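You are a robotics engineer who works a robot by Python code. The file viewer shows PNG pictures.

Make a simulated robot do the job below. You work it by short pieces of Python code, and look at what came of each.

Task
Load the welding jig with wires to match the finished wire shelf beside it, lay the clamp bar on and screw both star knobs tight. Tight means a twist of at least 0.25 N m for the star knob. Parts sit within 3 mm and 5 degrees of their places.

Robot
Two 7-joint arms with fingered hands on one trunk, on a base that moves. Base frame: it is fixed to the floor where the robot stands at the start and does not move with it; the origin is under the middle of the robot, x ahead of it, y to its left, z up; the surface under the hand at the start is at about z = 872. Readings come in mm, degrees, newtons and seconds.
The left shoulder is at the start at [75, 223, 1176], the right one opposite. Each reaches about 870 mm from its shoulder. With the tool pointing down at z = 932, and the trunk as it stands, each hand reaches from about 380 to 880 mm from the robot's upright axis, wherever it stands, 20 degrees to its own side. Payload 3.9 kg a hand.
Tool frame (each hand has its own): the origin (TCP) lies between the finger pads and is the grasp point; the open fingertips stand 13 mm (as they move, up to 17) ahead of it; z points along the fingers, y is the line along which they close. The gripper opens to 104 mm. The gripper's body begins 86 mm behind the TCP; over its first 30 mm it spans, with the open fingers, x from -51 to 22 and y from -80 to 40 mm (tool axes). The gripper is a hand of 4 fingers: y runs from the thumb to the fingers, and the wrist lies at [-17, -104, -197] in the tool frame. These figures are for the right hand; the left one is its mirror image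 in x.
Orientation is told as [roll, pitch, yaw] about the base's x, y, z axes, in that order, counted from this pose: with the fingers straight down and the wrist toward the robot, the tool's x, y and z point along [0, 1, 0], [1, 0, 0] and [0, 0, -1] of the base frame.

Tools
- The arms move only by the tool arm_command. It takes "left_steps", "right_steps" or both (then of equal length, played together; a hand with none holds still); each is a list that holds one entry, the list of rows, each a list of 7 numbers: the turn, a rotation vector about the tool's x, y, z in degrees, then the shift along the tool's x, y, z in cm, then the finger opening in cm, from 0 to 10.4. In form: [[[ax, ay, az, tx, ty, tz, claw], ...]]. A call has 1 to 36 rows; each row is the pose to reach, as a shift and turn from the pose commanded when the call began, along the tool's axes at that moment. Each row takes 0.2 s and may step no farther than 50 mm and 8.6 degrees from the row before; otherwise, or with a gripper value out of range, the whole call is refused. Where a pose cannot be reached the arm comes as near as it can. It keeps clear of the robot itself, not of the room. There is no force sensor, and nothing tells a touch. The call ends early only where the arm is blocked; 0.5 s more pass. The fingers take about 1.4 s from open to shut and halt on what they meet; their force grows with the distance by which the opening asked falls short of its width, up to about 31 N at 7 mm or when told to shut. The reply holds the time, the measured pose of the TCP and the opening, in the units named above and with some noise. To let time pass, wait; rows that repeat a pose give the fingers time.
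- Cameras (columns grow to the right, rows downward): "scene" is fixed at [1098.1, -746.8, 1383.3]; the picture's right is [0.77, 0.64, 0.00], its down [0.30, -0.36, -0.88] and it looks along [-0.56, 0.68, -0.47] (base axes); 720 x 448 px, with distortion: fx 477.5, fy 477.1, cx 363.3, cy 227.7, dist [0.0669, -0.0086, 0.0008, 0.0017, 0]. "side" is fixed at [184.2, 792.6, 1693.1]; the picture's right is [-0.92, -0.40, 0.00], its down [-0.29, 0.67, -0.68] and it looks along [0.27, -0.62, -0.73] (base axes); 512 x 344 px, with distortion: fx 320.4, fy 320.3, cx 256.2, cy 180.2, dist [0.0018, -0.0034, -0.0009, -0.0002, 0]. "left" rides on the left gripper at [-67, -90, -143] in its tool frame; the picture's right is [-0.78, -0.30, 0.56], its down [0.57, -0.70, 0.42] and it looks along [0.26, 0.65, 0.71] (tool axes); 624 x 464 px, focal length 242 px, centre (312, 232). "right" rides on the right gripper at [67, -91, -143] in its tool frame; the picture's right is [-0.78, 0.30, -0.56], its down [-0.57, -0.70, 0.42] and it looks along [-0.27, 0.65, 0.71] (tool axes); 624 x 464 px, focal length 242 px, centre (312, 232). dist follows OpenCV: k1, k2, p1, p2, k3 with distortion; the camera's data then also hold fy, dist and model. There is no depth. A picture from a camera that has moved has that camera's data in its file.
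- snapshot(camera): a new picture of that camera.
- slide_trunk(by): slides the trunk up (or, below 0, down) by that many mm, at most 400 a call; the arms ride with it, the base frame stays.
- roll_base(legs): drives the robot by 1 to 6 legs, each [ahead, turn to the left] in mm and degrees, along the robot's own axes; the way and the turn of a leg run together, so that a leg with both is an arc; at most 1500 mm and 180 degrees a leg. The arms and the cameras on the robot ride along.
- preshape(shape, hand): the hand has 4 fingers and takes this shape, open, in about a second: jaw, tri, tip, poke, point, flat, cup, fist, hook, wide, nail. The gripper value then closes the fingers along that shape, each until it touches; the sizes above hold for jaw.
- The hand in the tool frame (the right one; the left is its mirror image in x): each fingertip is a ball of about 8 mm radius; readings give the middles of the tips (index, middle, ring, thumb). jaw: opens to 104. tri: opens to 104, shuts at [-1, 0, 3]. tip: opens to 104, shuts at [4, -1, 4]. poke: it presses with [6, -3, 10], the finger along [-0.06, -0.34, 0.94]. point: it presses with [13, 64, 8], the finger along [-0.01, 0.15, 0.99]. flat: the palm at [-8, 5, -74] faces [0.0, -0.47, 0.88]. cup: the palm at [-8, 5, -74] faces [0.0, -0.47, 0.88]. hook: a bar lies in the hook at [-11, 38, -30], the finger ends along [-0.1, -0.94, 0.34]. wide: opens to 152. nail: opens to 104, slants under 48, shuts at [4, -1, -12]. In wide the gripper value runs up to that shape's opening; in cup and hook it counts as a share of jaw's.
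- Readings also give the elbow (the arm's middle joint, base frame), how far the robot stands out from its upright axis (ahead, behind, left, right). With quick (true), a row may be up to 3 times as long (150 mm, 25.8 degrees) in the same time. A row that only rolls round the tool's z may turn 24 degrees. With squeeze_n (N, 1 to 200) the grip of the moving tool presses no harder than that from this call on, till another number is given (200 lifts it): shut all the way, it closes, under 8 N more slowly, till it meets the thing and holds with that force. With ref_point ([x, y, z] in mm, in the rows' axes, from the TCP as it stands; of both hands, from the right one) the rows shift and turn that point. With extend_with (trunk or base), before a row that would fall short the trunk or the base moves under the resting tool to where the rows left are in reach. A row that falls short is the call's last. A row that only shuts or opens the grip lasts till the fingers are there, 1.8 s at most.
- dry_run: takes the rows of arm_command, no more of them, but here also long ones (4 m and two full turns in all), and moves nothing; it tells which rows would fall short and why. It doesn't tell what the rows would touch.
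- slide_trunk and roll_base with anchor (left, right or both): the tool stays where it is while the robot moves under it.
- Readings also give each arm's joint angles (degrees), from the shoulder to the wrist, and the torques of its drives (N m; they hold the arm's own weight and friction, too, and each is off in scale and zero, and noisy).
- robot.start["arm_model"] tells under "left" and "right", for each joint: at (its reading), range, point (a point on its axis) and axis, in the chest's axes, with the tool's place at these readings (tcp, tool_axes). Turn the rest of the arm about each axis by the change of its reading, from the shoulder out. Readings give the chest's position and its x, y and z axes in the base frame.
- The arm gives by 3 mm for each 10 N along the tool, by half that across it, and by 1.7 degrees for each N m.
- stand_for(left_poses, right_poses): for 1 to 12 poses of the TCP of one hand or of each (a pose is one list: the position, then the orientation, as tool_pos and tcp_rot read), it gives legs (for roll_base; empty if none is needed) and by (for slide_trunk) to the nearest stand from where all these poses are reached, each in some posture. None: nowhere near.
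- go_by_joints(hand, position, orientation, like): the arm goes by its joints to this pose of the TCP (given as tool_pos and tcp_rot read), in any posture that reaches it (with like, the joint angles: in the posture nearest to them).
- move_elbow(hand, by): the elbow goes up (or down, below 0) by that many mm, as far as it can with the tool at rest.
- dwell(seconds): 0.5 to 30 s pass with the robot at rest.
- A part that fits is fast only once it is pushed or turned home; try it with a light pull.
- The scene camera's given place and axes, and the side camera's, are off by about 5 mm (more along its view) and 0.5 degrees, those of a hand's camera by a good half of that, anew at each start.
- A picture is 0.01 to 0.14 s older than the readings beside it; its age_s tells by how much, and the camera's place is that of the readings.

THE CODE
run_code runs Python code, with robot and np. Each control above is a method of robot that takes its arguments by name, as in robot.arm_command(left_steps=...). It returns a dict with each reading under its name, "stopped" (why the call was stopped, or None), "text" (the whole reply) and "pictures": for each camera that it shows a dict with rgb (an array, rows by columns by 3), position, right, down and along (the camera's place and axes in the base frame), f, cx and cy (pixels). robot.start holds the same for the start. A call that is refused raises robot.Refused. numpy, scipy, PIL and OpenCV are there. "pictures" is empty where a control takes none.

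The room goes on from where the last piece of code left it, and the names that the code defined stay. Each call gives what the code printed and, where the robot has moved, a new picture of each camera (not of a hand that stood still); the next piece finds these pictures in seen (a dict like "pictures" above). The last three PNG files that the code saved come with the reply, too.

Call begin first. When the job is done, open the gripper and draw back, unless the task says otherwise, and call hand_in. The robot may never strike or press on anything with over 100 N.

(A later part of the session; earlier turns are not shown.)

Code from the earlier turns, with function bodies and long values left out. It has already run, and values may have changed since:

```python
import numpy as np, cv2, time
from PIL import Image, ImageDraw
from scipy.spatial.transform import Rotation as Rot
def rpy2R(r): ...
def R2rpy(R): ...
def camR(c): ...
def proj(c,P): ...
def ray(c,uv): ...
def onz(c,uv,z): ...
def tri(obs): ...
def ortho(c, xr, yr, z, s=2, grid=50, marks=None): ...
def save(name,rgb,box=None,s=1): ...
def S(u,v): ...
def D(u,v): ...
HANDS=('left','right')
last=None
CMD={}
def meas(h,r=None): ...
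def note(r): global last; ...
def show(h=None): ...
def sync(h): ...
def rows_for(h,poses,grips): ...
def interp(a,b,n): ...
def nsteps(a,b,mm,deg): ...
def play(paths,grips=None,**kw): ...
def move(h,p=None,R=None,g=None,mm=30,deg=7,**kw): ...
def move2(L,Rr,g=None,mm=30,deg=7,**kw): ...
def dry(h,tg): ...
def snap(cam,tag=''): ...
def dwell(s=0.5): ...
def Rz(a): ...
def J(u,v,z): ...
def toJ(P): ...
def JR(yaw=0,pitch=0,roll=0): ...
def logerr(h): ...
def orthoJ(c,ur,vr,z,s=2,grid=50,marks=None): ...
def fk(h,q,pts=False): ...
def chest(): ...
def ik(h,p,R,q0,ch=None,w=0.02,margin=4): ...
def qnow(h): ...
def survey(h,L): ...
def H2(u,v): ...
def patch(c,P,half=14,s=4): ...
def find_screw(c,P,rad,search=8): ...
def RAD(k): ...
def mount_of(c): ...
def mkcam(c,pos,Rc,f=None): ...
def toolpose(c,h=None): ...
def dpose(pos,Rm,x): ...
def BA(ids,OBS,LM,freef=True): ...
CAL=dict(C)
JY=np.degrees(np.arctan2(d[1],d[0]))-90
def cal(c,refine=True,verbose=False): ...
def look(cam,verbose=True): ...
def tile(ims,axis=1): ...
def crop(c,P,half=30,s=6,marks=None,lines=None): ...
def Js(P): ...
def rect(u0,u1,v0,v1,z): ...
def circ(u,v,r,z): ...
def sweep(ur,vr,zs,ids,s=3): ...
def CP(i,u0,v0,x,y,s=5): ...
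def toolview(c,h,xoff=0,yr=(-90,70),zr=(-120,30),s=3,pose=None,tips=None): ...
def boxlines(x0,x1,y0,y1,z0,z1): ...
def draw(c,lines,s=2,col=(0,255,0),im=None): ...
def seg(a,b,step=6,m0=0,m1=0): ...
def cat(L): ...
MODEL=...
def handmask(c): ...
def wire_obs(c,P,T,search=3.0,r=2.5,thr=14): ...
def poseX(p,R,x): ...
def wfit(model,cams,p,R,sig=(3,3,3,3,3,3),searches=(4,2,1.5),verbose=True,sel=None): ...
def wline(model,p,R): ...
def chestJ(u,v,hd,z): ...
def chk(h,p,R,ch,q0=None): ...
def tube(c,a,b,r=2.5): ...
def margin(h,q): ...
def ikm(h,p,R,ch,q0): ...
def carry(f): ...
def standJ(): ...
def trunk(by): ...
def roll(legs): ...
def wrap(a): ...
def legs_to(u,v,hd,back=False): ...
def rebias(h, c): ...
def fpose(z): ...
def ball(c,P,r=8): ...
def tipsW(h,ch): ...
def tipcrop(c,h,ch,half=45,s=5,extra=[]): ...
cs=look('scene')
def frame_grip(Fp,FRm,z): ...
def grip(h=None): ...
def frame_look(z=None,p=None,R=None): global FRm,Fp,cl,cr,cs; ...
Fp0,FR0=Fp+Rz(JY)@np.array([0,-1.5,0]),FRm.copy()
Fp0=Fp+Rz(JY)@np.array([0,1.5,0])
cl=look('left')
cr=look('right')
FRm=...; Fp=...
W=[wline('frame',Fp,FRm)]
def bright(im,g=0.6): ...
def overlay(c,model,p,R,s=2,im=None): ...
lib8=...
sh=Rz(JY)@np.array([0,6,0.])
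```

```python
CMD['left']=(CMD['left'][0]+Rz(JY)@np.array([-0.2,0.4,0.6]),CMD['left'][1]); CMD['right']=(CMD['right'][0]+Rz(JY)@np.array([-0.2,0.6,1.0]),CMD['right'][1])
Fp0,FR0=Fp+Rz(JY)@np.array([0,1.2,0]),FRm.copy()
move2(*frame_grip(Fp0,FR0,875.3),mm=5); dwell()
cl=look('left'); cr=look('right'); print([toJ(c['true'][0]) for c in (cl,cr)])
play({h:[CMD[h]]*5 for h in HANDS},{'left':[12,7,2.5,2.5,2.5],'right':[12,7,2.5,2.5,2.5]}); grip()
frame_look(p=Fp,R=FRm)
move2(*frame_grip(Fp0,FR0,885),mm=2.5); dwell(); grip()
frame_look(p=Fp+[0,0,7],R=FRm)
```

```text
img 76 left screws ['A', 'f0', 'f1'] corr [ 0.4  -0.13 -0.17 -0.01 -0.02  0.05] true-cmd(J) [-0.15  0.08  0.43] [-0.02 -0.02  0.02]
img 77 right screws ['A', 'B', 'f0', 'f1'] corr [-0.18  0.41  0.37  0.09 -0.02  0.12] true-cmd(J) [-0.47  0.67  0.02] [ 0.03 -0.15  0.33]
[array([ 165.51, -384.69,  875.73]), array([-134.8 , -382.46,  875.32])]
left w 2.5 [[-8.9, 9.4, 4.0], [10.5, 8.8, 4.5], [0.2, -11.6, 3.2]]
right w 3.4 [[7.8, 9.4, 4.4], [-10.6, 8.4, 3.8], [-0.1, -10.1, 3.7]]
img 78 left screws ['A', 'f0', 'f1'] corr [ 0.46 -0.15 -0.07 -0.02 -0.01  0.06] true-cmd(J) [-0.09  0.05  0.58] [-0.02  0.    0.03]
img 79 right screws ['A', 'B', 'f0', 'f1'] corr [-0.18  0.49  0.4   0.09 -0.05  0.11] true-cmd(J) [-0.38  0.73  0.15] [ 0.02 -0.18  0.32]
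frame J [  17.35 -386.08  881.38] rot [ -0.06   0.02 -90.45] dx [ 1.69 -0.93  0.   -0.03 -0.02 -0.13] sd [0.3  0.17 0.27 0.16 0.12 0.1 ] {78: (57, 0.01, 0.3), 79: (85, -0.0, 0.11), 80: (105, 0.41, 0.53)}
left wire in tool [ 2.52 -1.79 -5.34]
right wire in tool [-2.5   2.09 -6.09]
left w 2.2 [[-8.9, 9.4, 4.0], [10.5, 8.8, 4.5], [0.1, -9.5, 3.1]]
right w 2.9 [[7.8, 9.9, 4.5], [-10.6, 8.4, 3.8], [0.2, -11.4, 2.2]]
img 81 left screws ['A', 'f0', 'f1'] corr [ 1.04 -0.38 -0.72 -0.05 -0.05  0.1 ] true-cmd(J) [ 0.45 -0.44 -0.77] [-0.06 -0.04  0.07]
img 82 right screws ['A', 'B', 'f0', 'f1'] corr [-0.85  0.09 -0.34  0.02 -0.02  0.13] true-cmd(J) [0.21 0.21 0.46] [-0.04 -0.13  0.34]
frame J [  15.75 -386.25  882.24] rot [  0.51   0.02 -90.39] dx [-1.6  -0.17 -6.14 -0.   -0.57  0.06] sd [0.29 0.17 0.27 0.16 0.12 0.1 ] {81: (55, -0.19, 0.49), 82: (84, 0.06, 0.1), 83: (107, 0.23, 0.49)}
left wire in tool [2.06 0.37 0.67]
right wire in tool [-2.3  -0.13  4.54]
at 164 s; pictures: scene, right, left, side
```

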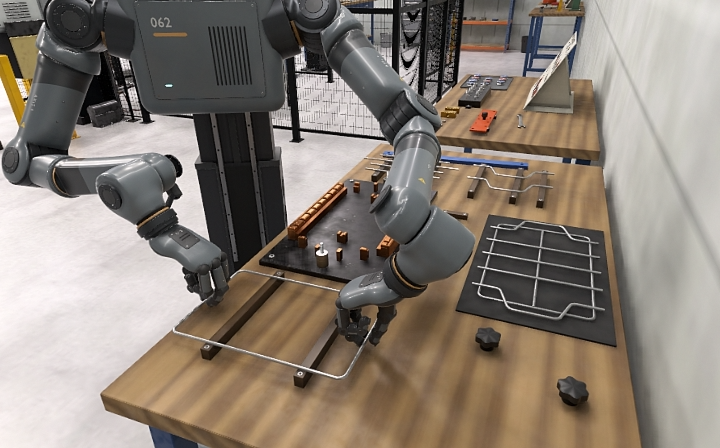

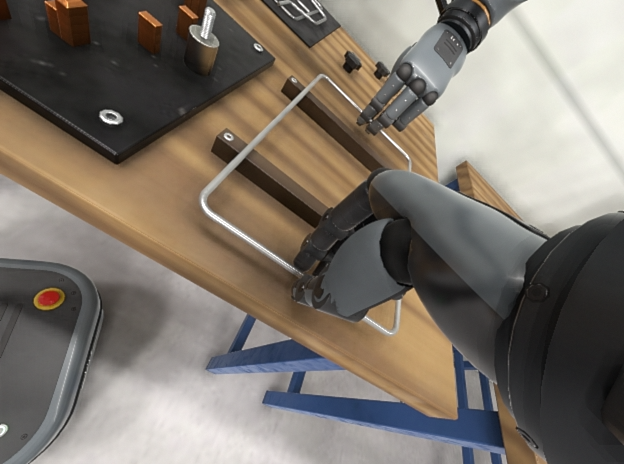

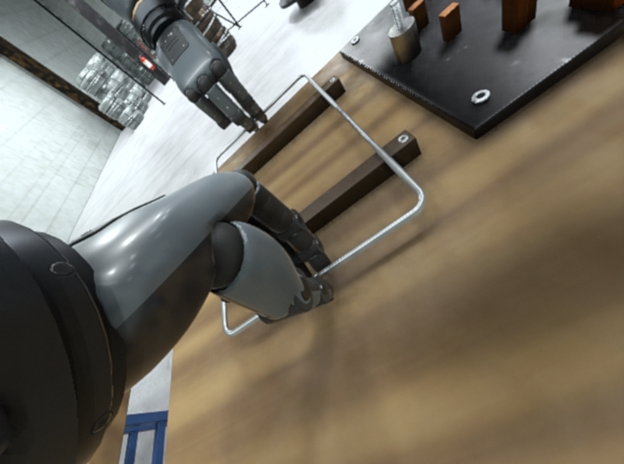

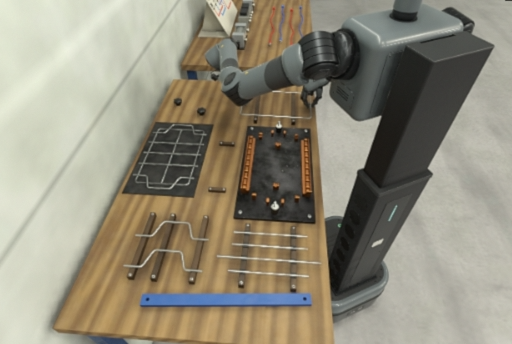

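```python
play({h:[CMD[h]]*2 for h in HANDS},{'left':12,'right':12})
Fp0=Fp+Rz(JY)@np.array([0,1.2,0]); FR0=FRm.copy()
CMD['right']=(CMD['right'][0],Rz(0.3)@CMD['right'][1])
move2(*frame_grip(Fp0,FR0,875.3),mm=4); dwell()
play({h:[CMD[h]]*3 for h in HANDS},{'left':6,'right':6})
play({h:[CMD[h]]*5 for h in HANDS},{'left':0,'right':0},squeeze_n=4); grip()
frame_look(p=Fp,R=FRm)
move2(*frame_grip(Fp0,FR0,885),mm=2.5); dwell(); grip()
frame_look(p=Fp+[0,0,8],R=FRm)
```

```text
left w 0.0 [[-6.8, 5.6, 2.6], [10.7, 3.3, 3.4], [-0.3, -6.2, 2.2]]
right w 0.0 [[7.3, 3.8, 3.7], [-11.4, 3.8, 3.0], [-0.4, -7.0, 3.0]]
img 84 left screws ['A', 'f0', 'f1'] corr [ 0.45  0.53 -0.22  0.01 -0.05  0.07] true-cmd(J) [ 0.43  0.38 -0.67] [-0.01 -0.05  0.07]
img 85 right screws ['A', 'B', 'f0', 'f1'] corr [-0.77  0.16  0.02  0.04  0.02 -0.09] true-cmd(J) [-0.01  0.68  0.22] [ 0.05 -0.09 -0.04]
frame J [  15.28 -386.35  881.71] rot [ -0.2    0.08 -90.2 ] dx [-0.46 -0.1  -0.53  0.06  0.71  0.19] sd [0.3  0.17 0.26 0.16 0.13 0.1 ] {84: (56, 0.01, 0.34), 85: (86, 0.02, 0.11), 86: (103, 0.38, 0.54)}
left wire in tool [ 1.19  0.88 -6.55]
right wire in tool [-2.48 -0.42 -6.72]
left w 0.0 [[-6.8, 5.6, 2.6], [10.7, 3.3, 3.4], [-0.3, -6.2, 2.2]]
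right w 0.0 [[7.3, 3.8, 3.7], [-11.4, 3.8, 3.0], [-0.4, -7.0, 3.0]]
img 87 left screws ['A', 'f0', 'f1'] corr [ 0.37 -0.58 -0.16 -0.02 -0.02  0.12] true-cmd(J) [ 0.6  -0.27 -0.16] [-0.02 -0.02  0.12]
img 88 right screws ['A', 'B', 'f0', 'f1'] corr [-0.23 -0.46 -0.12  0.04  0.01 -0.06] true-cmd(J) [0.16 0.6  0.28] [ 0.04 -0.11 -0.06]
frame J [  15.64 -387.02  891.63] rot [  0.09   3.71 -90.39] dx [ 0.36 -0.67  1.92  3.63 -0.31 -0.2 ] sd [0.31 0.17 0.28 0.17 0.13 0.1 ] {87: (47, -0.21, 0.41), 88: (84, 0.1, 0.11), 89: (102, 0.33, 0.58)}
left wire in tool [ 1.72  0.69 -7.02]
right wire in tool [-2.55 -0.23 -6.13]
at 171 s; pictures: scene, right, side
```

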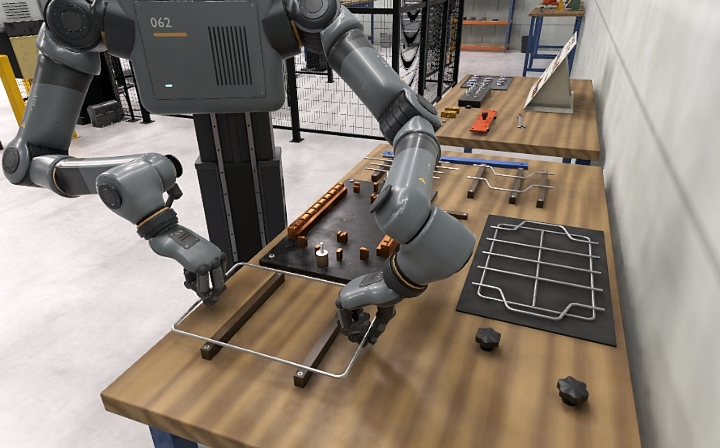

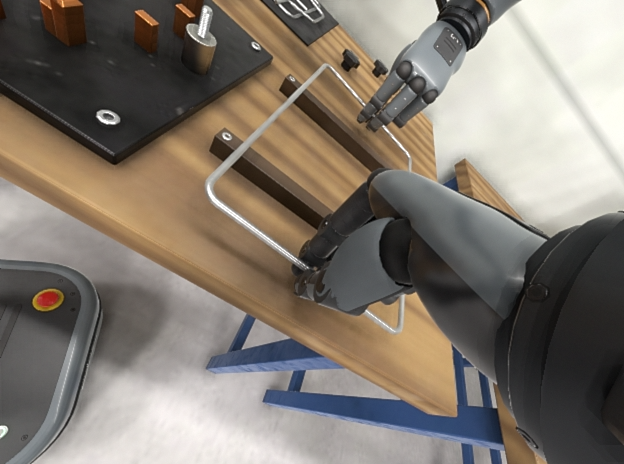

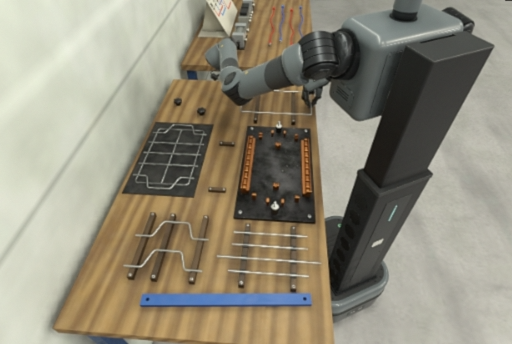

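```python
move2(*frame_grip(Fp0,FR0,893),mm=2.5); dwell(4); grip()
frame_look(p=Fp+[0,0,8],R=FRm)
dwell(8); frame_look(p=Fp,R=FRm)
```

```text
left w 0.0 [[-6.8, 5.6, 2.6], [10.7, 3.3, 3.4], [-0.3, -6.2, 2.2]]
right w 0.0 [[7.3, 3.8, 3.7], [-11.4, 3.8, 3.0], [-0.4, -7.0, 3.0]]
img 90 left screws ['A', 'f0', 'f1'] corr [ 0.16 -0.27 -0.13 -0.01 -0.06  0.13] true-cmd(J) [0.07 0.24 0.42] [-0.03 -0.05  0.14]
img 91 right screws ['A', 'B', 'f0', 'f1'] corr [-0.85 -0.9  -0.29  0.01 -0.04 -0.06] true-cmd(J) [ 0.05 -0.45  0.21] [-0.   -0.09 -0.06]
frame J [  15.3  -387.11  899.46] rot [  0.27   4.37 -90.06] dx [-0.34 -0.09 -0.17  0.65 -0.18  0.32] sd [0.31 0.18 0.26 0.16 0.13 0.11] {90: (44, -0.02, 0.35), 91: (84, 0.07, 0.12), 92: (105, 0.27, 0.48)}
left wire in tool [ 1.48  0.5  -6.73]
right wire in tool [-2.44 -0.47 -5.55]
img 93 left screws ['A', 'f0', 'f1'] corr [ 0.16 -0.29 -0.1  -0.01 -0.06  0.13] true-cmd(J) [0.07 0.22 0.45] [-0.02 -0.05  0.13]
img 94 right screws ['A', 'B', 'f0', 'f1'] corr [-0.85 -0.89 -0.32  0.01 -0.04 -0.06] true-cmd(J) [ 0.05 -0.44  0.18] [-0.   -0.09 -0.05]
frame J [  15.29 -387.14  899.46] rot [  0.26   4.46 -90.07] dx [-0.01 -0.03  0.    0.09  0.01 -0.01] sd [0.31 0.18 0.26 0.16 0.13 0.11] {93: (44, -0.12, 0.35), 94: (84, 0.08, 0.12), 95: (105, 0.19, 0.47)}
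left wire in tool [ 1.51  0.52 -6.69]
right wire in tool [-2.44 -0.49 -5.61]
at 184 s; pictures: scene, right, left, side
```

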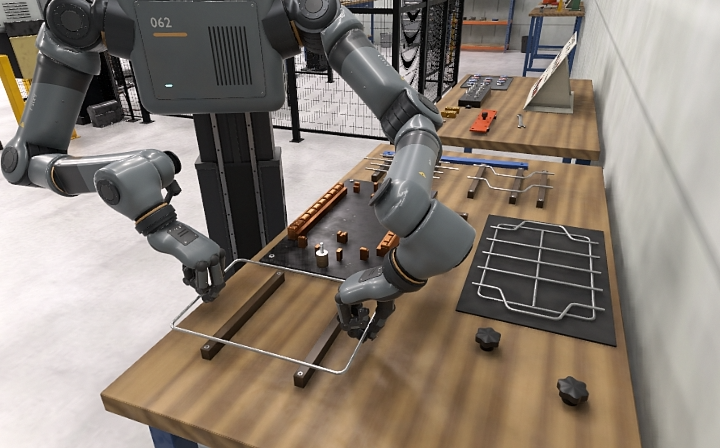

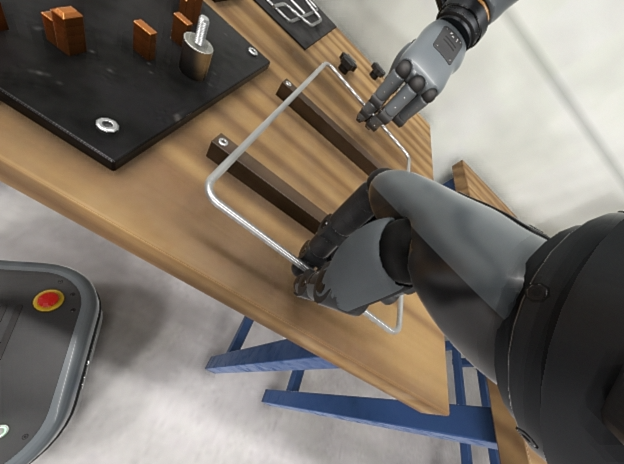

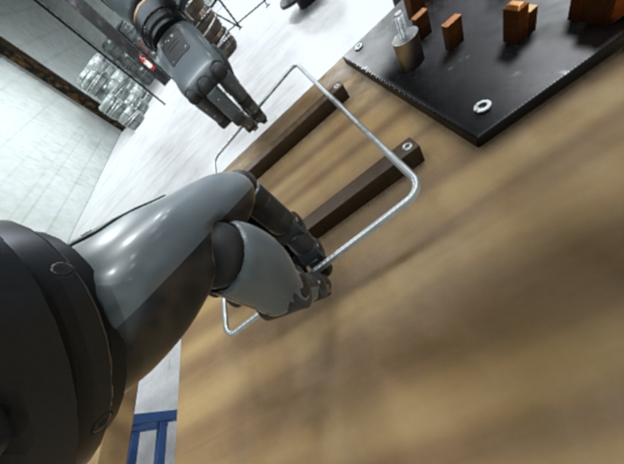

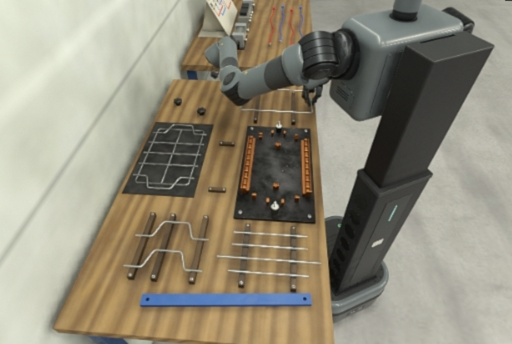

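```python
def objpath(p0,R0_,p1,R1,hands,mm=8,deg=2.5,ease=True):
    n=nsteps((p0,R0_),(p1,R1),mm,deg)
    if ease: n=int(np.ceil(n*1.5))+1
    ts=np.arange(1,n+1)/n
    if ease: ts=ts*ts*(3-2*ts)
    rv=Rot.from_matrix(R1@R0_.T).as_rotvec(); out={}
    for h in hands:
        out[h]=[]
        for t in ts:
            D=Rot.from_rotvec(rv*t).as_matrix(); out[h].append((p0+(p1-p0)*t+D@(CMD[h][0]-p0),D@CMD[h][1]))
    return out
def dryp(P):
    for h,ps in P.items():
        k=list(range(0,len(ps),max(1,len(ps)//10)))+[len(ps)-1]
        t=dry(h,[ps[i] for i in k]); print(h,len(ps),t.split('\n')[0][:400])
        if not t.startswith('every'): raise RuntimeError('not in reach')
def omove(p0,R0_,p1,R1,hands=HANDS,**kw):
    P=objpath(p0,R0_,p1,R1,hands,**kw); dryp(P); return play(P)
p1=Fp+[0,0,15]; R1=Rz(JY-90); omove(Fp,FRm,p1,R1,mm=4,deg=1)
p2=J(10,-380,965); omove(p1,R1,p2,R1); dwell(); frame_look(p=p2,R=R1); show()
```

```text
left 9 every row is in reach
right 9 every row is in reach
left 12 every row is in reach
right 12 every row is in reach
img 96 left screws ['A', 'f0'] corr [ 0.66  0.69 -0.31 -0.   -0.05 -0.1 ] true-cmd(J) [ 1.09  0.84 -0.3 ] [-0.04 -0.16 -0.08]
img 97 right screws ['A', 'B', 's2', 's3'] corr [ 0.46 -0.22  0.47  0.05 -0.04 -0.11] true-cmd(J) [0.68 0.58 0.57] [ 0.22 -0.02 -0.14]
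frame J [  11.1  -379.11  964.93] rot [ -0.04   0.37 -90.01] dx [ 1.1   0.89 -0.07  0.37  0.04 -0.01] sd [0.31 0.19 0.27 0.17 0.14 0.12] {96: (27, -0.56, 0.76), 97: (76, 0.26, 0.26), 98: (86, 0.25, 0.49)}
left wire in tool [ 1.28  0.42 -7.26]
right wire in tool [-2.48 -0.02 -5.29]
left pos [ 726.8 -300.2  957.8] rot [4.5, 0.0, -161.4] w 0.0 q [ 33.5  47.1 -22.8  84.4  92.7 -98.6 -91.9] elb [ 612.5   12.  1148.3]
right pos [ 442.2 -394.6  959.2] rot [-4.1, 0.3, 18.5] w 0.0 q [ 11.2  31.9 -46.3 132.4  27.4 -75.5   0.7] elb [  16.  -472.1 1050.8]
at 190 s; pictures: scene, right, left, side
```

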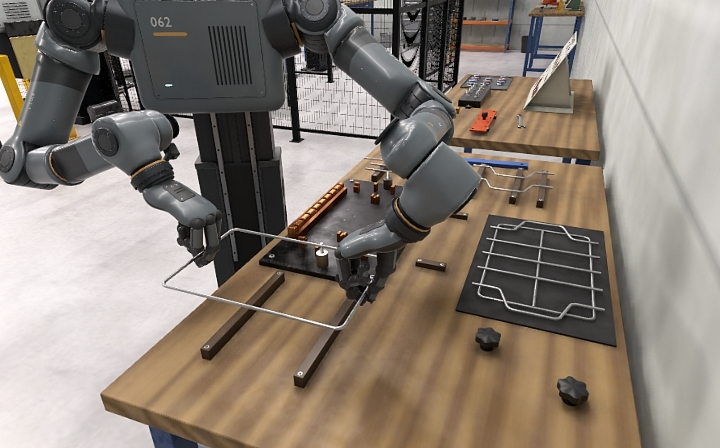

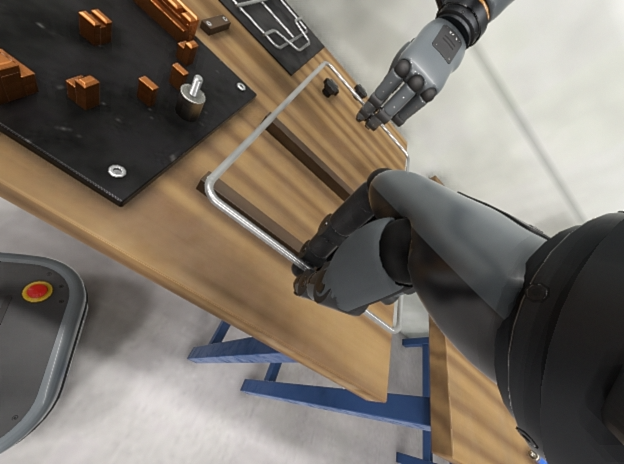

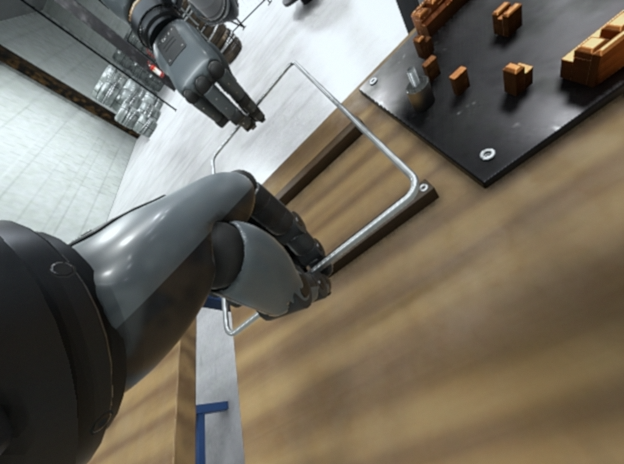

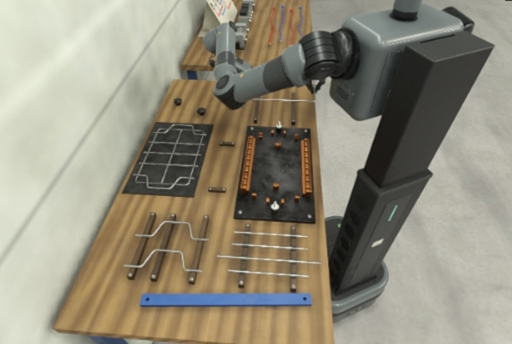

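```python
def inhand(h,p,R): return CMD[h][1].T@(p-CMD[h][0]),CMD[h][1].T@R
def fromhand(h,ih): return CMD[h][0]+CMD[h][1]@ih[0],CMD[h][1]@ih[1]
IH=inhand('right',Fp,FRm)
t0=last['clock']; roll([[-30,12.4]]); print(last['clock']-t0); dwell()
p,R=fromhand('right',IH); frame_look(p=p,R=R)
```

```text
left meas-cmd [-0.49  1.3  -0.98 -0.   -0.27 -0.04]
right meas-cmd [ 0.91  1.16 -0.51  0.1   0.14 -0.15]
stand [-339.54    9.56  -50.03] z 1296.4
1.5
img 99 left screws ['A', 'B', 's2', 's3', 'f0', 'f1'] corr [ 1.29  0.65 -0.93  0.1  -0.16 -0.03] true-cmd(J) [ 1.49  0.81 -1.57] [-0.   -0.31 -0.  ]
img 100 right screws ['A', 'B', 's2', 'f0', 'f1', 'f2'] corr [ 0.53  0.26 -0.32  0.05  0.02 -0.09] true-cmd(J) [ 1.35  0.27 -0.72] [ 0.12  0.05 -0.11]
frame J [  63.74 -274.15  965.65] rot [ -0.27   0.28 -77.65] dx [ 0.47 -0.56 -0.77 -0.14  0.2  -0.02] sd [0.28 0.18 0.23 0.14 0.12 0.11] {99: (34, -0.08, 0.32), 100: (77, 0.22, 0.26), 101: (105, 0.08, 0.39)}
left wire in tool [ 1.61  0.59 -7.15]
right wire in tool [-2.55 -0.37 -6.39]
at 192 s; pictures: scene, right, left, side
```

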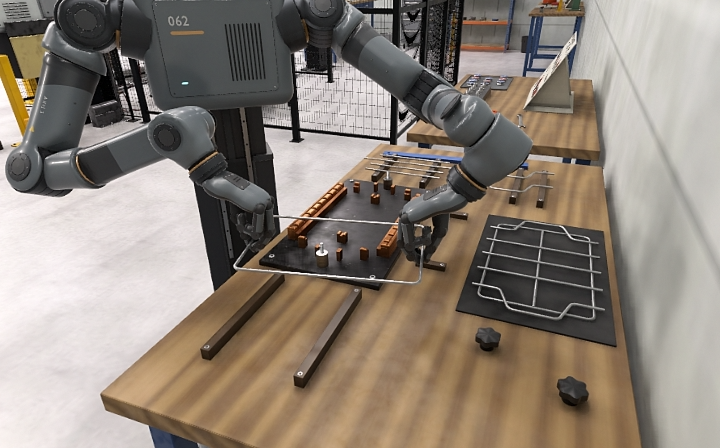

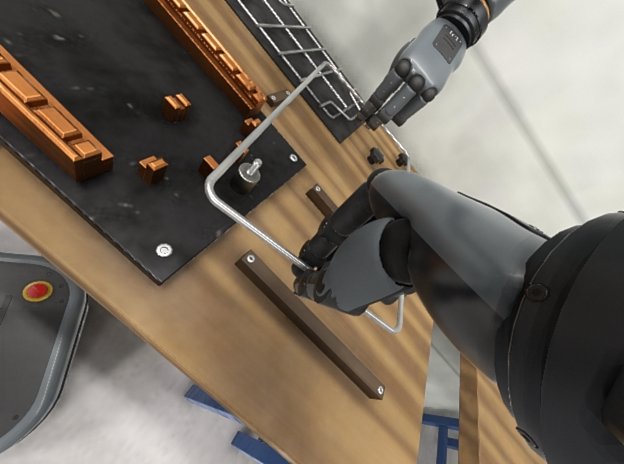

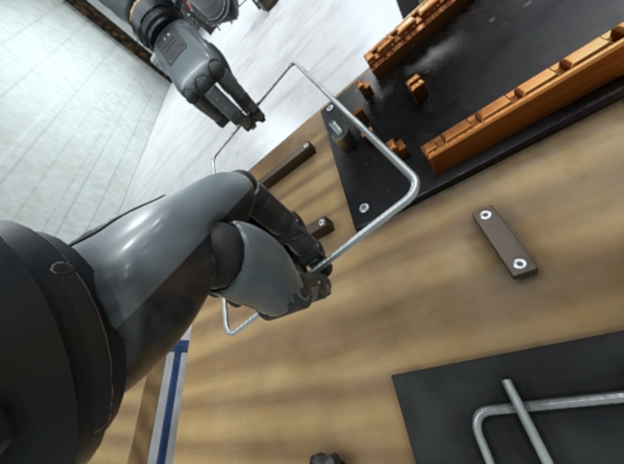

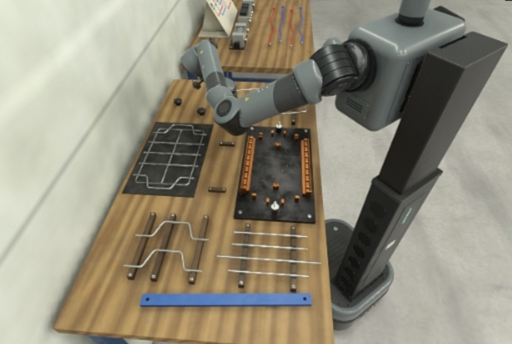

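```python
roll([[-60,25]]); roll([[-60,25]]); dwell()
p,R=fromhand('right',IH); frame_look(p=p,R=R)
p1=J(0,0,945); R1=Rz(JY)
omove(Fp,FRm,J(0,0,965),R1,mm=10,deg=2); omove(J(0,0,965),R1,J(0,0,925),R1,mm=8); dwell(); frame_look(p=J(0,0,925),R=R1); show()
```

```text
left meas-cmd [-0.86  4.21 -0.58  0.2  -0.31 -0.07]
right meas-cmd [ 1.21  4.54  0.59  0.09  0.25 -0.07]
stand [-388.09   45.93  -24.97] z 1296.4
left meas-cmd [-1.45  3.63  0.12  0.21 -0.18  0.04]
right meas-cmd [-0.39  2.51  1.49 -0.04  0.17 -0.06]
stand [-445.25   59.88   -0.09] z 1295.2
img 102 left screws ['D', 'r1', 'r2', 'r4', 'r5'] corr [ 0.48  1.49 -0.4   0.06  0.01  0.03] true-cmd(J) [ 0.97  3.15 -0.39] [ 0.13 -0.13  0.05]
img 103 right screws ['C', 'D', 'r0', 'r1', 'r2', 'r3', 'r9', 's2', 's3'] corr [ 0.64  1.44 -0.33  0.06  0.18 -0.1 ] true-cmd(J) [1.48 2.34 0.32] [ 0.12  0.24 -0.13]
frame J [ 32.22 185.93 965.81] rot [ -0.18   0.2  -27.6 ] dx [ 1.52  1.42  0.18 -0.21 -0.09  0.11] sd [0.23 0.38 0.29 0.13 0.22 0.11] {102: (45, 0.03, 0.45), 103: (71, 0.26, 0.35), 104: (60, 0.15, 0.56)}
left wire in tool [ 1.44  0.6  -7.14]
right wire in tool [-2.7  -0.13 -6.09]
left 30 every row is in reach
right 30 every row is in reach
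left 9 every row is in reach
right 9 every row is in reach
img 105 left screws ['C', 'D', 'r1', 's0', 's1'] corr [-0.47  1.38 -1.53 -0.01 -0.04  0.01] true-cmd(J) [ 0.67  2.39 -1.55] [-0.05 -0.16 -0.02]
img 106 right screws ['A', 'B', 's2', 's3'] corr [-0.35  0.79 -0.71  0.01  0.05 -0.17] true-cmd(J) [ 1.34  2.73 -0.96] [ 0.15  0.22 -0.3 ]
frame J [  1.76  -0.24 924.48] rot [-0.04  1.3   0.02] dx [ 1.76 -0.24 -0.52 -0.04  1.3   0.02] sd [0.15 0.34 0.23 0.1  0.19 0.09] {105: (81, 0.22, 0.3), 106: (80, 0.11, 0.2), 107: (83, 0.21, 0.31)}
left wire in tool [ 1.95  0.01 -7.65]
right wire in tool [-3.46 -0.31 -6.89]
left pos [404.8 147.4 918.1] rot [4.9, -0.1, -71.6] w 0.0 q [ 13.   41.8 -32.3 120.6  65.2 -72.2 -44.7] elb [  32.3  348.  1081.7]
right pos [ 500.6 -134.9  917.9] rot [-4.3, -0.2, 108.2] w 0.0 q [  5.   54.7 -19.5 119.1  81.3 -71.4 -57.8] elb [ 271.4 -470.6 1122.3]
at 206 s; pictures: scene, right, left, side
```

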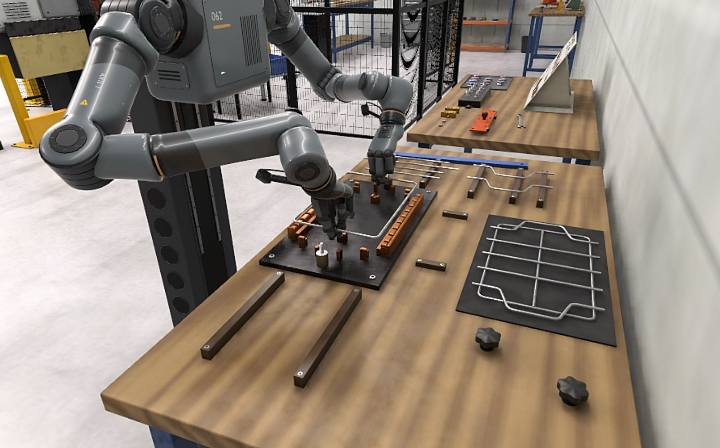

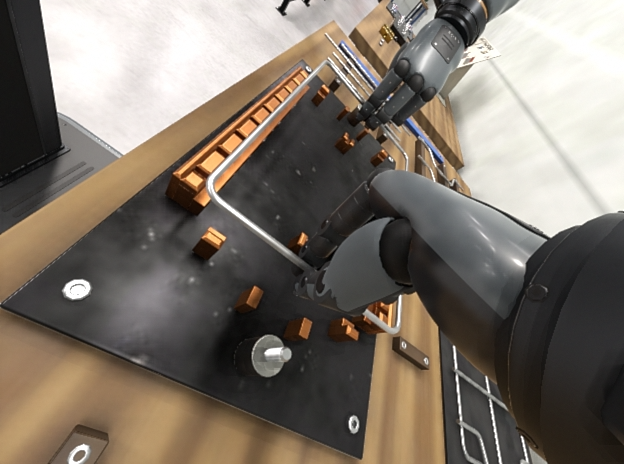

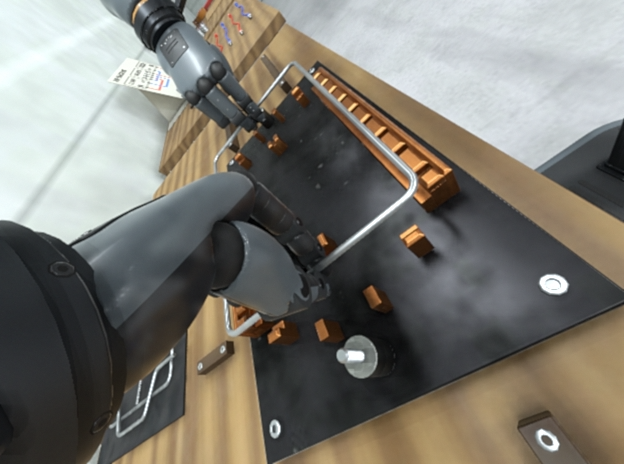

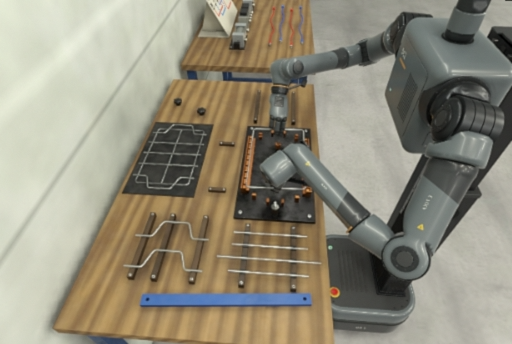

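```python
CMD['left']=(CMD['left'][0]+Rz(JY)@np.array([0.9,2.6,-1.0]),CMD['left'][1]); CMD['right']=(CMD['right'][0]+Rz(JY)@np.array([0.9,2.6,-1.0]),CMD['right'][1])
omove(Fp,FRm,J(0,0,906),Rz(JY),mm=4,deg=0.7); dwell(); frame_look(p=J(0,0,906),R=Rz(JY))
print([toJ(c['true'][0]) for c in (cl,cr)])
save('a.png',tile([overlay(cr,'frame',Fp,FRm,3)[120:1080,500:1300],overlay(cl,'frame',Fp,FRm,3)[120:1080,600:1400]]))
```

```text
left 9 every row is in reach
right 9 every row is in reach
img 108 left screws ['C', 'D', 'r1', 's0', 's1'] corr [-0.45  0.69 -1.27  0.04  0.01  0.01] true-cmd(J) [-0.22  0.29 -0.64] [ 0.24 -0.17 -0.06]
img 109 right screws ['A', 'B', 's2', 's3'] corr [-0.21 -0.56 -0.47 -0.02  0.05 -0.07] true-cmd(J) [-0.07 -0.45 -0.49] [ 0.    0.33 -0.29]
frame J [ -0.36  -0.57 905.78] rot [-0.12 -0.22 -0.03] dx [-0.36 -0.57 -0.22 -0.12 -0.22 -0.03] sd [0.15 0.34 0.23 0.09 0.18 0.09] {108: (80, 0.14, 0.28), 109: (84, 0.01, 0.2), 110: (100, -0.0, 0.29)}
left wire in tool [ 1.63  1.04 -7.24]
right wire in tool [-3.58 -0.31 -7.53]
[array([ -1.12, 150.5 , 898.1 ]), array([  -3.26, -150.22,  898.25])]
at 209 s; pictures: scene, right, left, side, a.png
```

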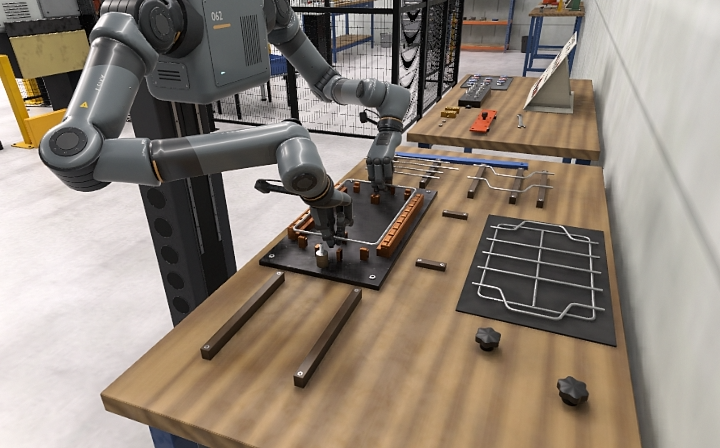

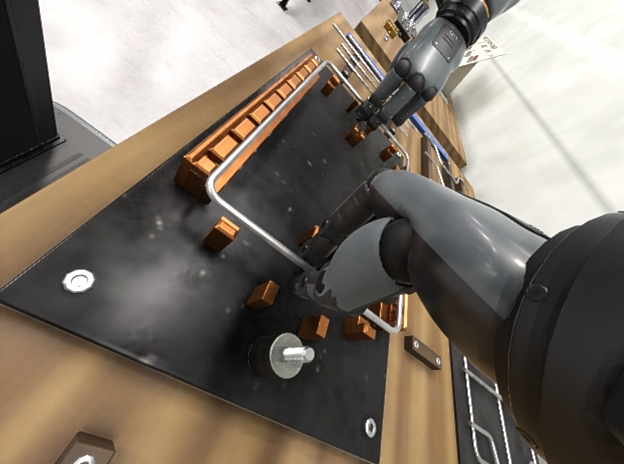

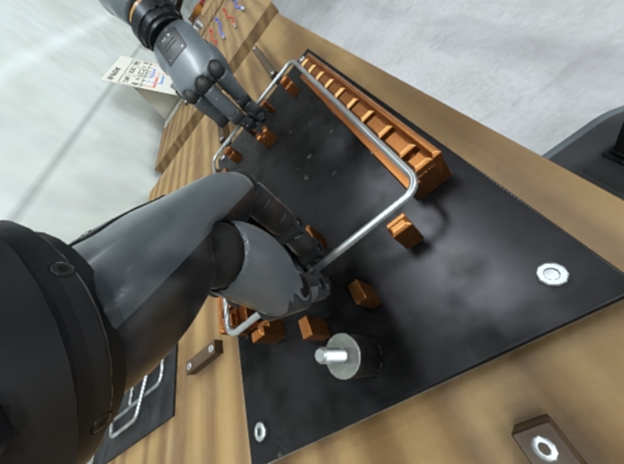

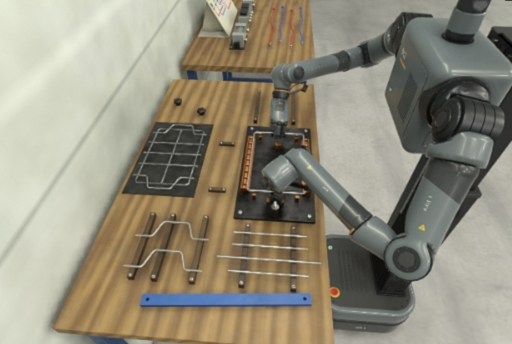

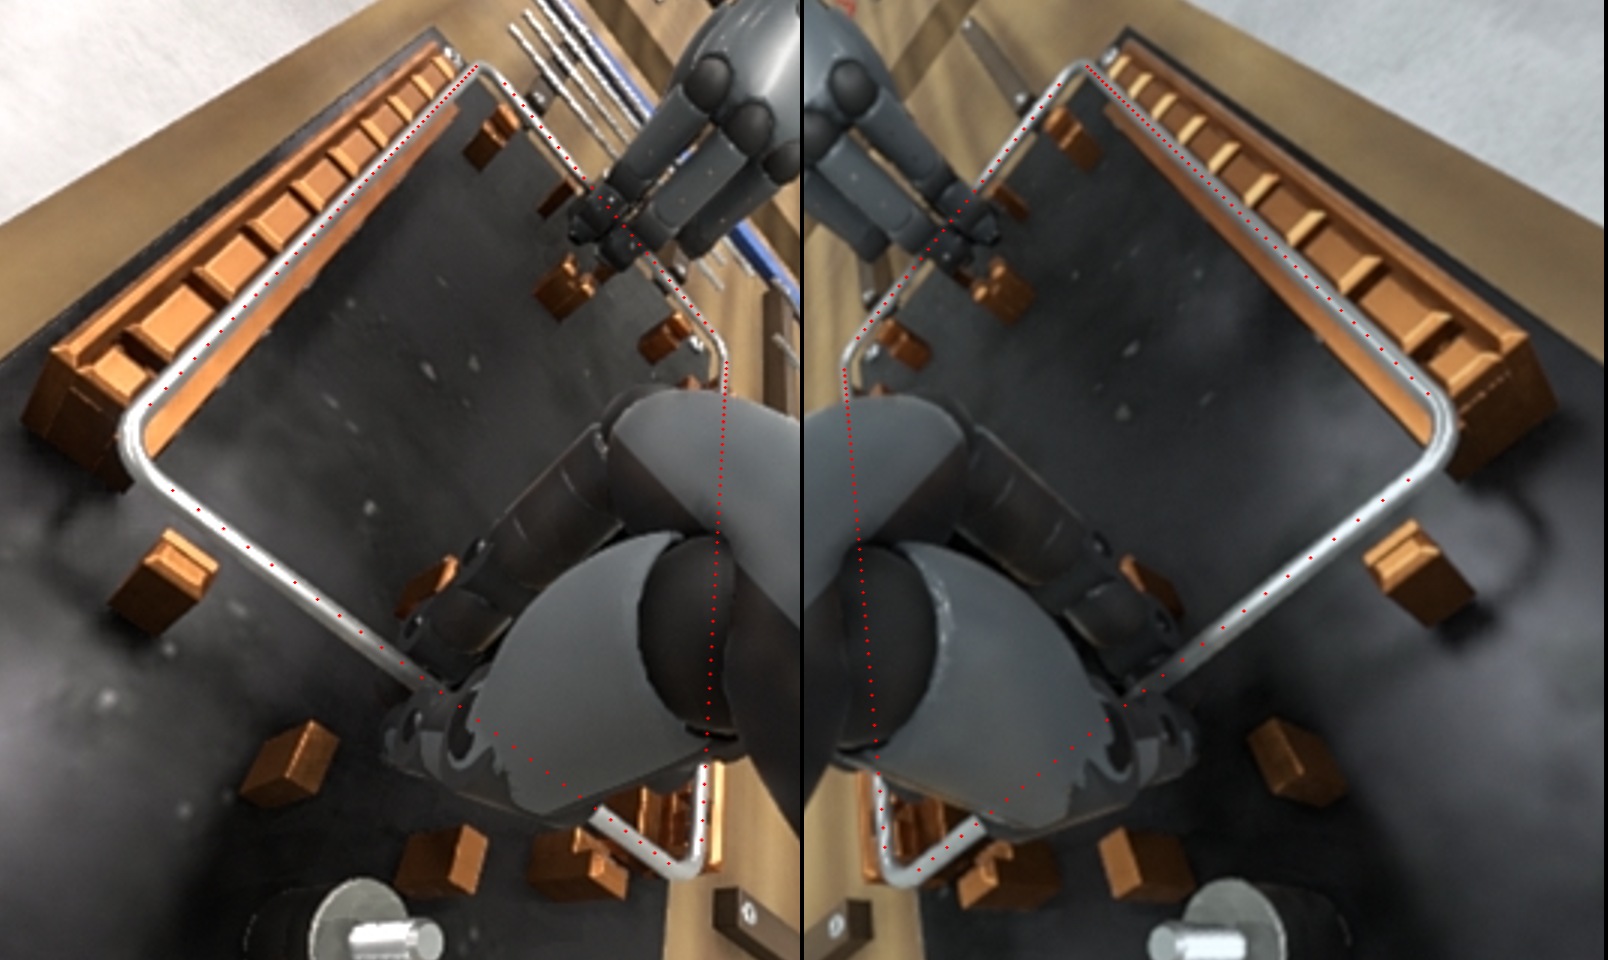

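```python
omove(Fp,FRm,J(0,0,894.5),Rz(JY),mm=3,deg=0.7); dwell(); frame_look(p=J(0,0,894.5),R=Rz(JY))
if np.linalg.norm(toJ(Fp)[:2])<1.6:
    for g in (4,8): play({h:[CMD[h]]*3 for h in HANDS},{'left':g,'right':g}); grip()
    move2(*[(CMD[h][0]+[0,0,5],CMD[h][1]) for h in HANDS],mm=2.5)
    play({h:[CMD[h]]*2 for h in HANDS},{'left':13,'right':13})
    move2(*[(CMD[h][0]+[0,0,25],CMD[h][1]) for h in HANDS],mm=5); dwell()
    frame_look(p=J(0,0,891),R=Rz(JY))
```

```text
left 7 every row is in reach
right 7 every row is in reach
img 111 left screws ['C', 'D', 's0', 's1'] corr [-0.38 -0.02 -1.02 -0.03  0.01 -0.05] true-cmd(J) [-0.28  0.44 -0.66] [ 0.11 -0.27 -0.13]
img 112 right screws ['A', 'B', 's2', 's3'] corr [ 0.23 -0.51 -0.12 -0.03  0.01 -0.07] true-cmd(J) [ 0.99 -0.44  0.05] [-0.03  0.19 -0.31]
frame J [  0.42  -0.09 894.86] rot [-0.16 -0.23  0.18] dx [ 0.42 -0.09  0.36 -0.16 -0.23  0.18] sd [0.15 0.34 0.22 0.09 0.18 0.09] {111: (80, 0.03, 0.19), 112: (79, -0.11, 0.2), 113: (110, -0.09, 0.48)}
left wire in tool [ 1.65  1.29 -7.2 ]
right wire in tool [-3.46 -0.42 -7.75]
left w 4.9 [[-8.4, 8.2, 3.9], [10.5, 8.9, 2.9], [-0.4, -10.0, 2.4]]
right w 3.5 [[7.4, 9.5, 4.5], [-11.3, 9.7, 3.7], [0.6, -11.5, 3.4]]
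left w 9.2 [[-7.7, 12.1, 3.8], [11.6, 12.0, 3.3], [0.2, -11.7, 3.2]]
right w 7.2 [[8.3, 12.0, 4.7], [-10.9, 12.0, 3.3], [-1.1, -11.8, 3.5]]
img 114 left screws ['B', 'C', 'D', 'r1', 's0', 's1'] corr [-0.82  0.41 -1.18  0.04 -0.03  0.01] true-cmd(J) [-0.68  0.77 -0.76] [ 0.17 -0.32 -0.08]
img 115 right screws ['A', 'B', 'D', 's2', 's3'] corr [-0.12 -1.3  -0.02  0.04  0.03 -0.07] true-cmd(J) [ 0.03 -1.53  0.15] [-0.01  0.23 -0.31]
frame J [  0.21   0.34 892.14] rot [-0.04 -0.02  0.25] dx [ 0.21  0.34  1.14 -0.04 -0.02  0.25] sd [0.17 0.31 0.22 0.09 0.22 0.12] {114: (84, -0.03, 0.33), 115: (80, -0.16, 0.61), 116: (107, -0.09, 0.42)}
left wire in tool [-1.76  1.35 24.93]
right wire in tool [-1.19  1.06 25.3 ]
at 217 s; pictures: scene, right, left, side
```

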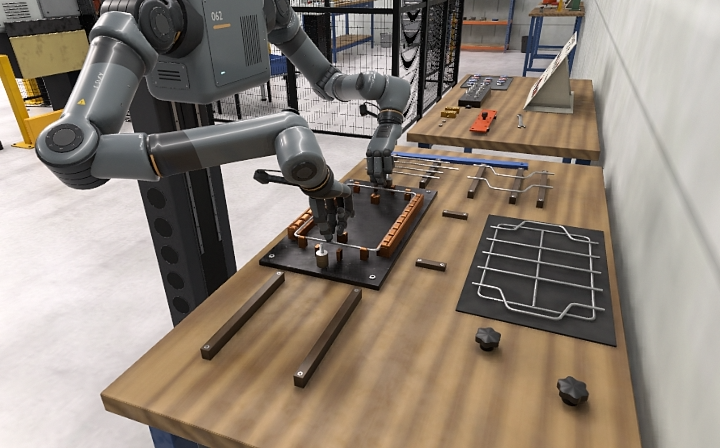

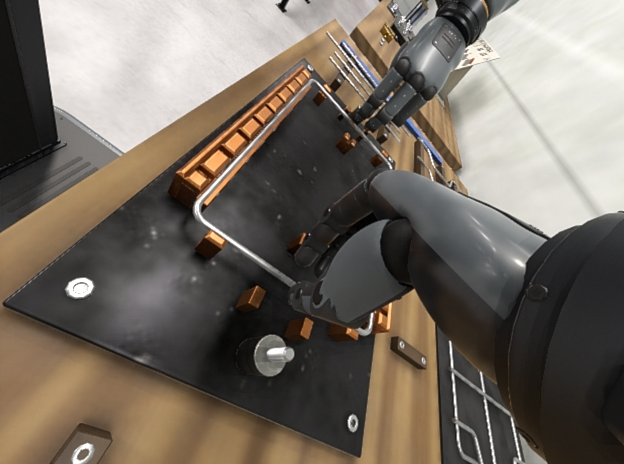

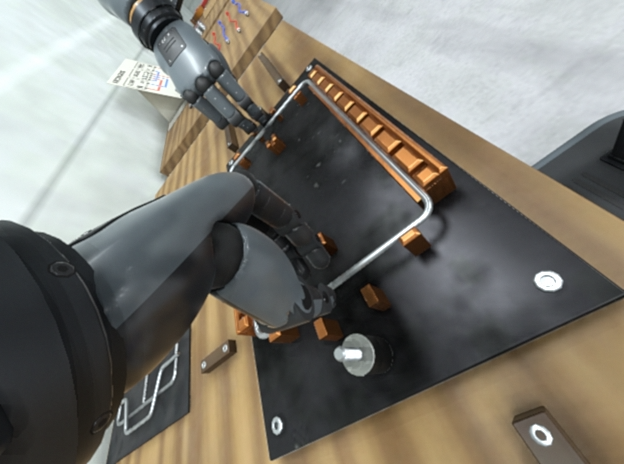

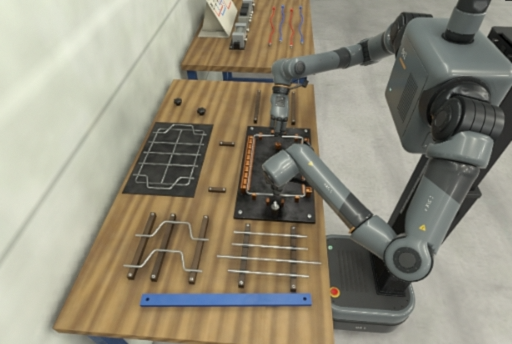

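```python
move2((J(0,150,990),JR(-90)),(J(0,-150,990),JR(90)),g=22)
move2((J(10,340,960),JR(-90)),(J(30,40,980),JR(80,10)))
dwell(); cl=look('left'); cr=look('right'); show()
WI={}
cams=[CAL[i] for i in (9,11,22,23,26,27,28,29,31,19)]+[cl,cr]
for n,(m,v) in dict(c1=('cross',296.7),c2=('cross',338.7),sp=('spine',381.3),c3=('cross',423.4)).items():
    WI[n]=wfit(m,cams,J(10,v,881),Rz(JY),sig=(.01,3,3,.01,1,1),verbose=False); print(n,toJ(WI[n][0]),Rot.from_matrix(Rz(-JY)@WI[n][1]).as_euler('xyz',degrees=True))
save('a.png',tile([orthoJ(CAL[i],(100,170),(280,440),880.8,3,10) for i in (11,23,24)]))
save('b.png',tile([orthoJ(CAL[i],(-150,-80),(280,440),880.8,3,10) for i in (9,26,cl['id'])]))
```

```text
img 117 left screws ['D', 'r1', 'r3', 'r4'] corr [-0.17  0.47  0.54 -0.01  0.02 -0.05] true-cmd(J) [0.25 0.8  1.44] [ 0.1  -0.13 -0.09]
img 118 right screws ['D', 'r0', 'r1', 'r2', 'r3', 'r7', 'r8', 'r9'] corr [ 0.06 -0.03  0.95  0.11  0.14 -0.01] true-cmd(J) [0.49 0.02 1.  ] [ 0.27  0.18 -0.07]
left pos [351.8 331.5 961.8] rot [0.3, 0.2, -71.2] w 23.9 q [  6.1  55.5  -6.8 112.4  91.  -86.  -63.1] elb [ -15.5  394.1 1133.2]
right pos [468.3  53.8 980.1] rot [0.2, 9.8, 98.8] w 21.8 q [ 35.3  35.6 -44.2 115.6  60.3 -81.6 -14.6] elb [ 376.4 -331.4 1110.6]
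c1 [ 10.   297.37 882.13] [-0.    0.22 -0.1 ]
c2 [ 10.   339.4  882.13] [-0.    0.2  -0.09]
sp [ 10.   381.44 882.19] [-0.    0.21 -0.08]
c3 [ 10.   423.51 882.25] [-0.    0.23 -0.13]
at 221 s; pictures: scene, right, left, side, a.png, b.png
```

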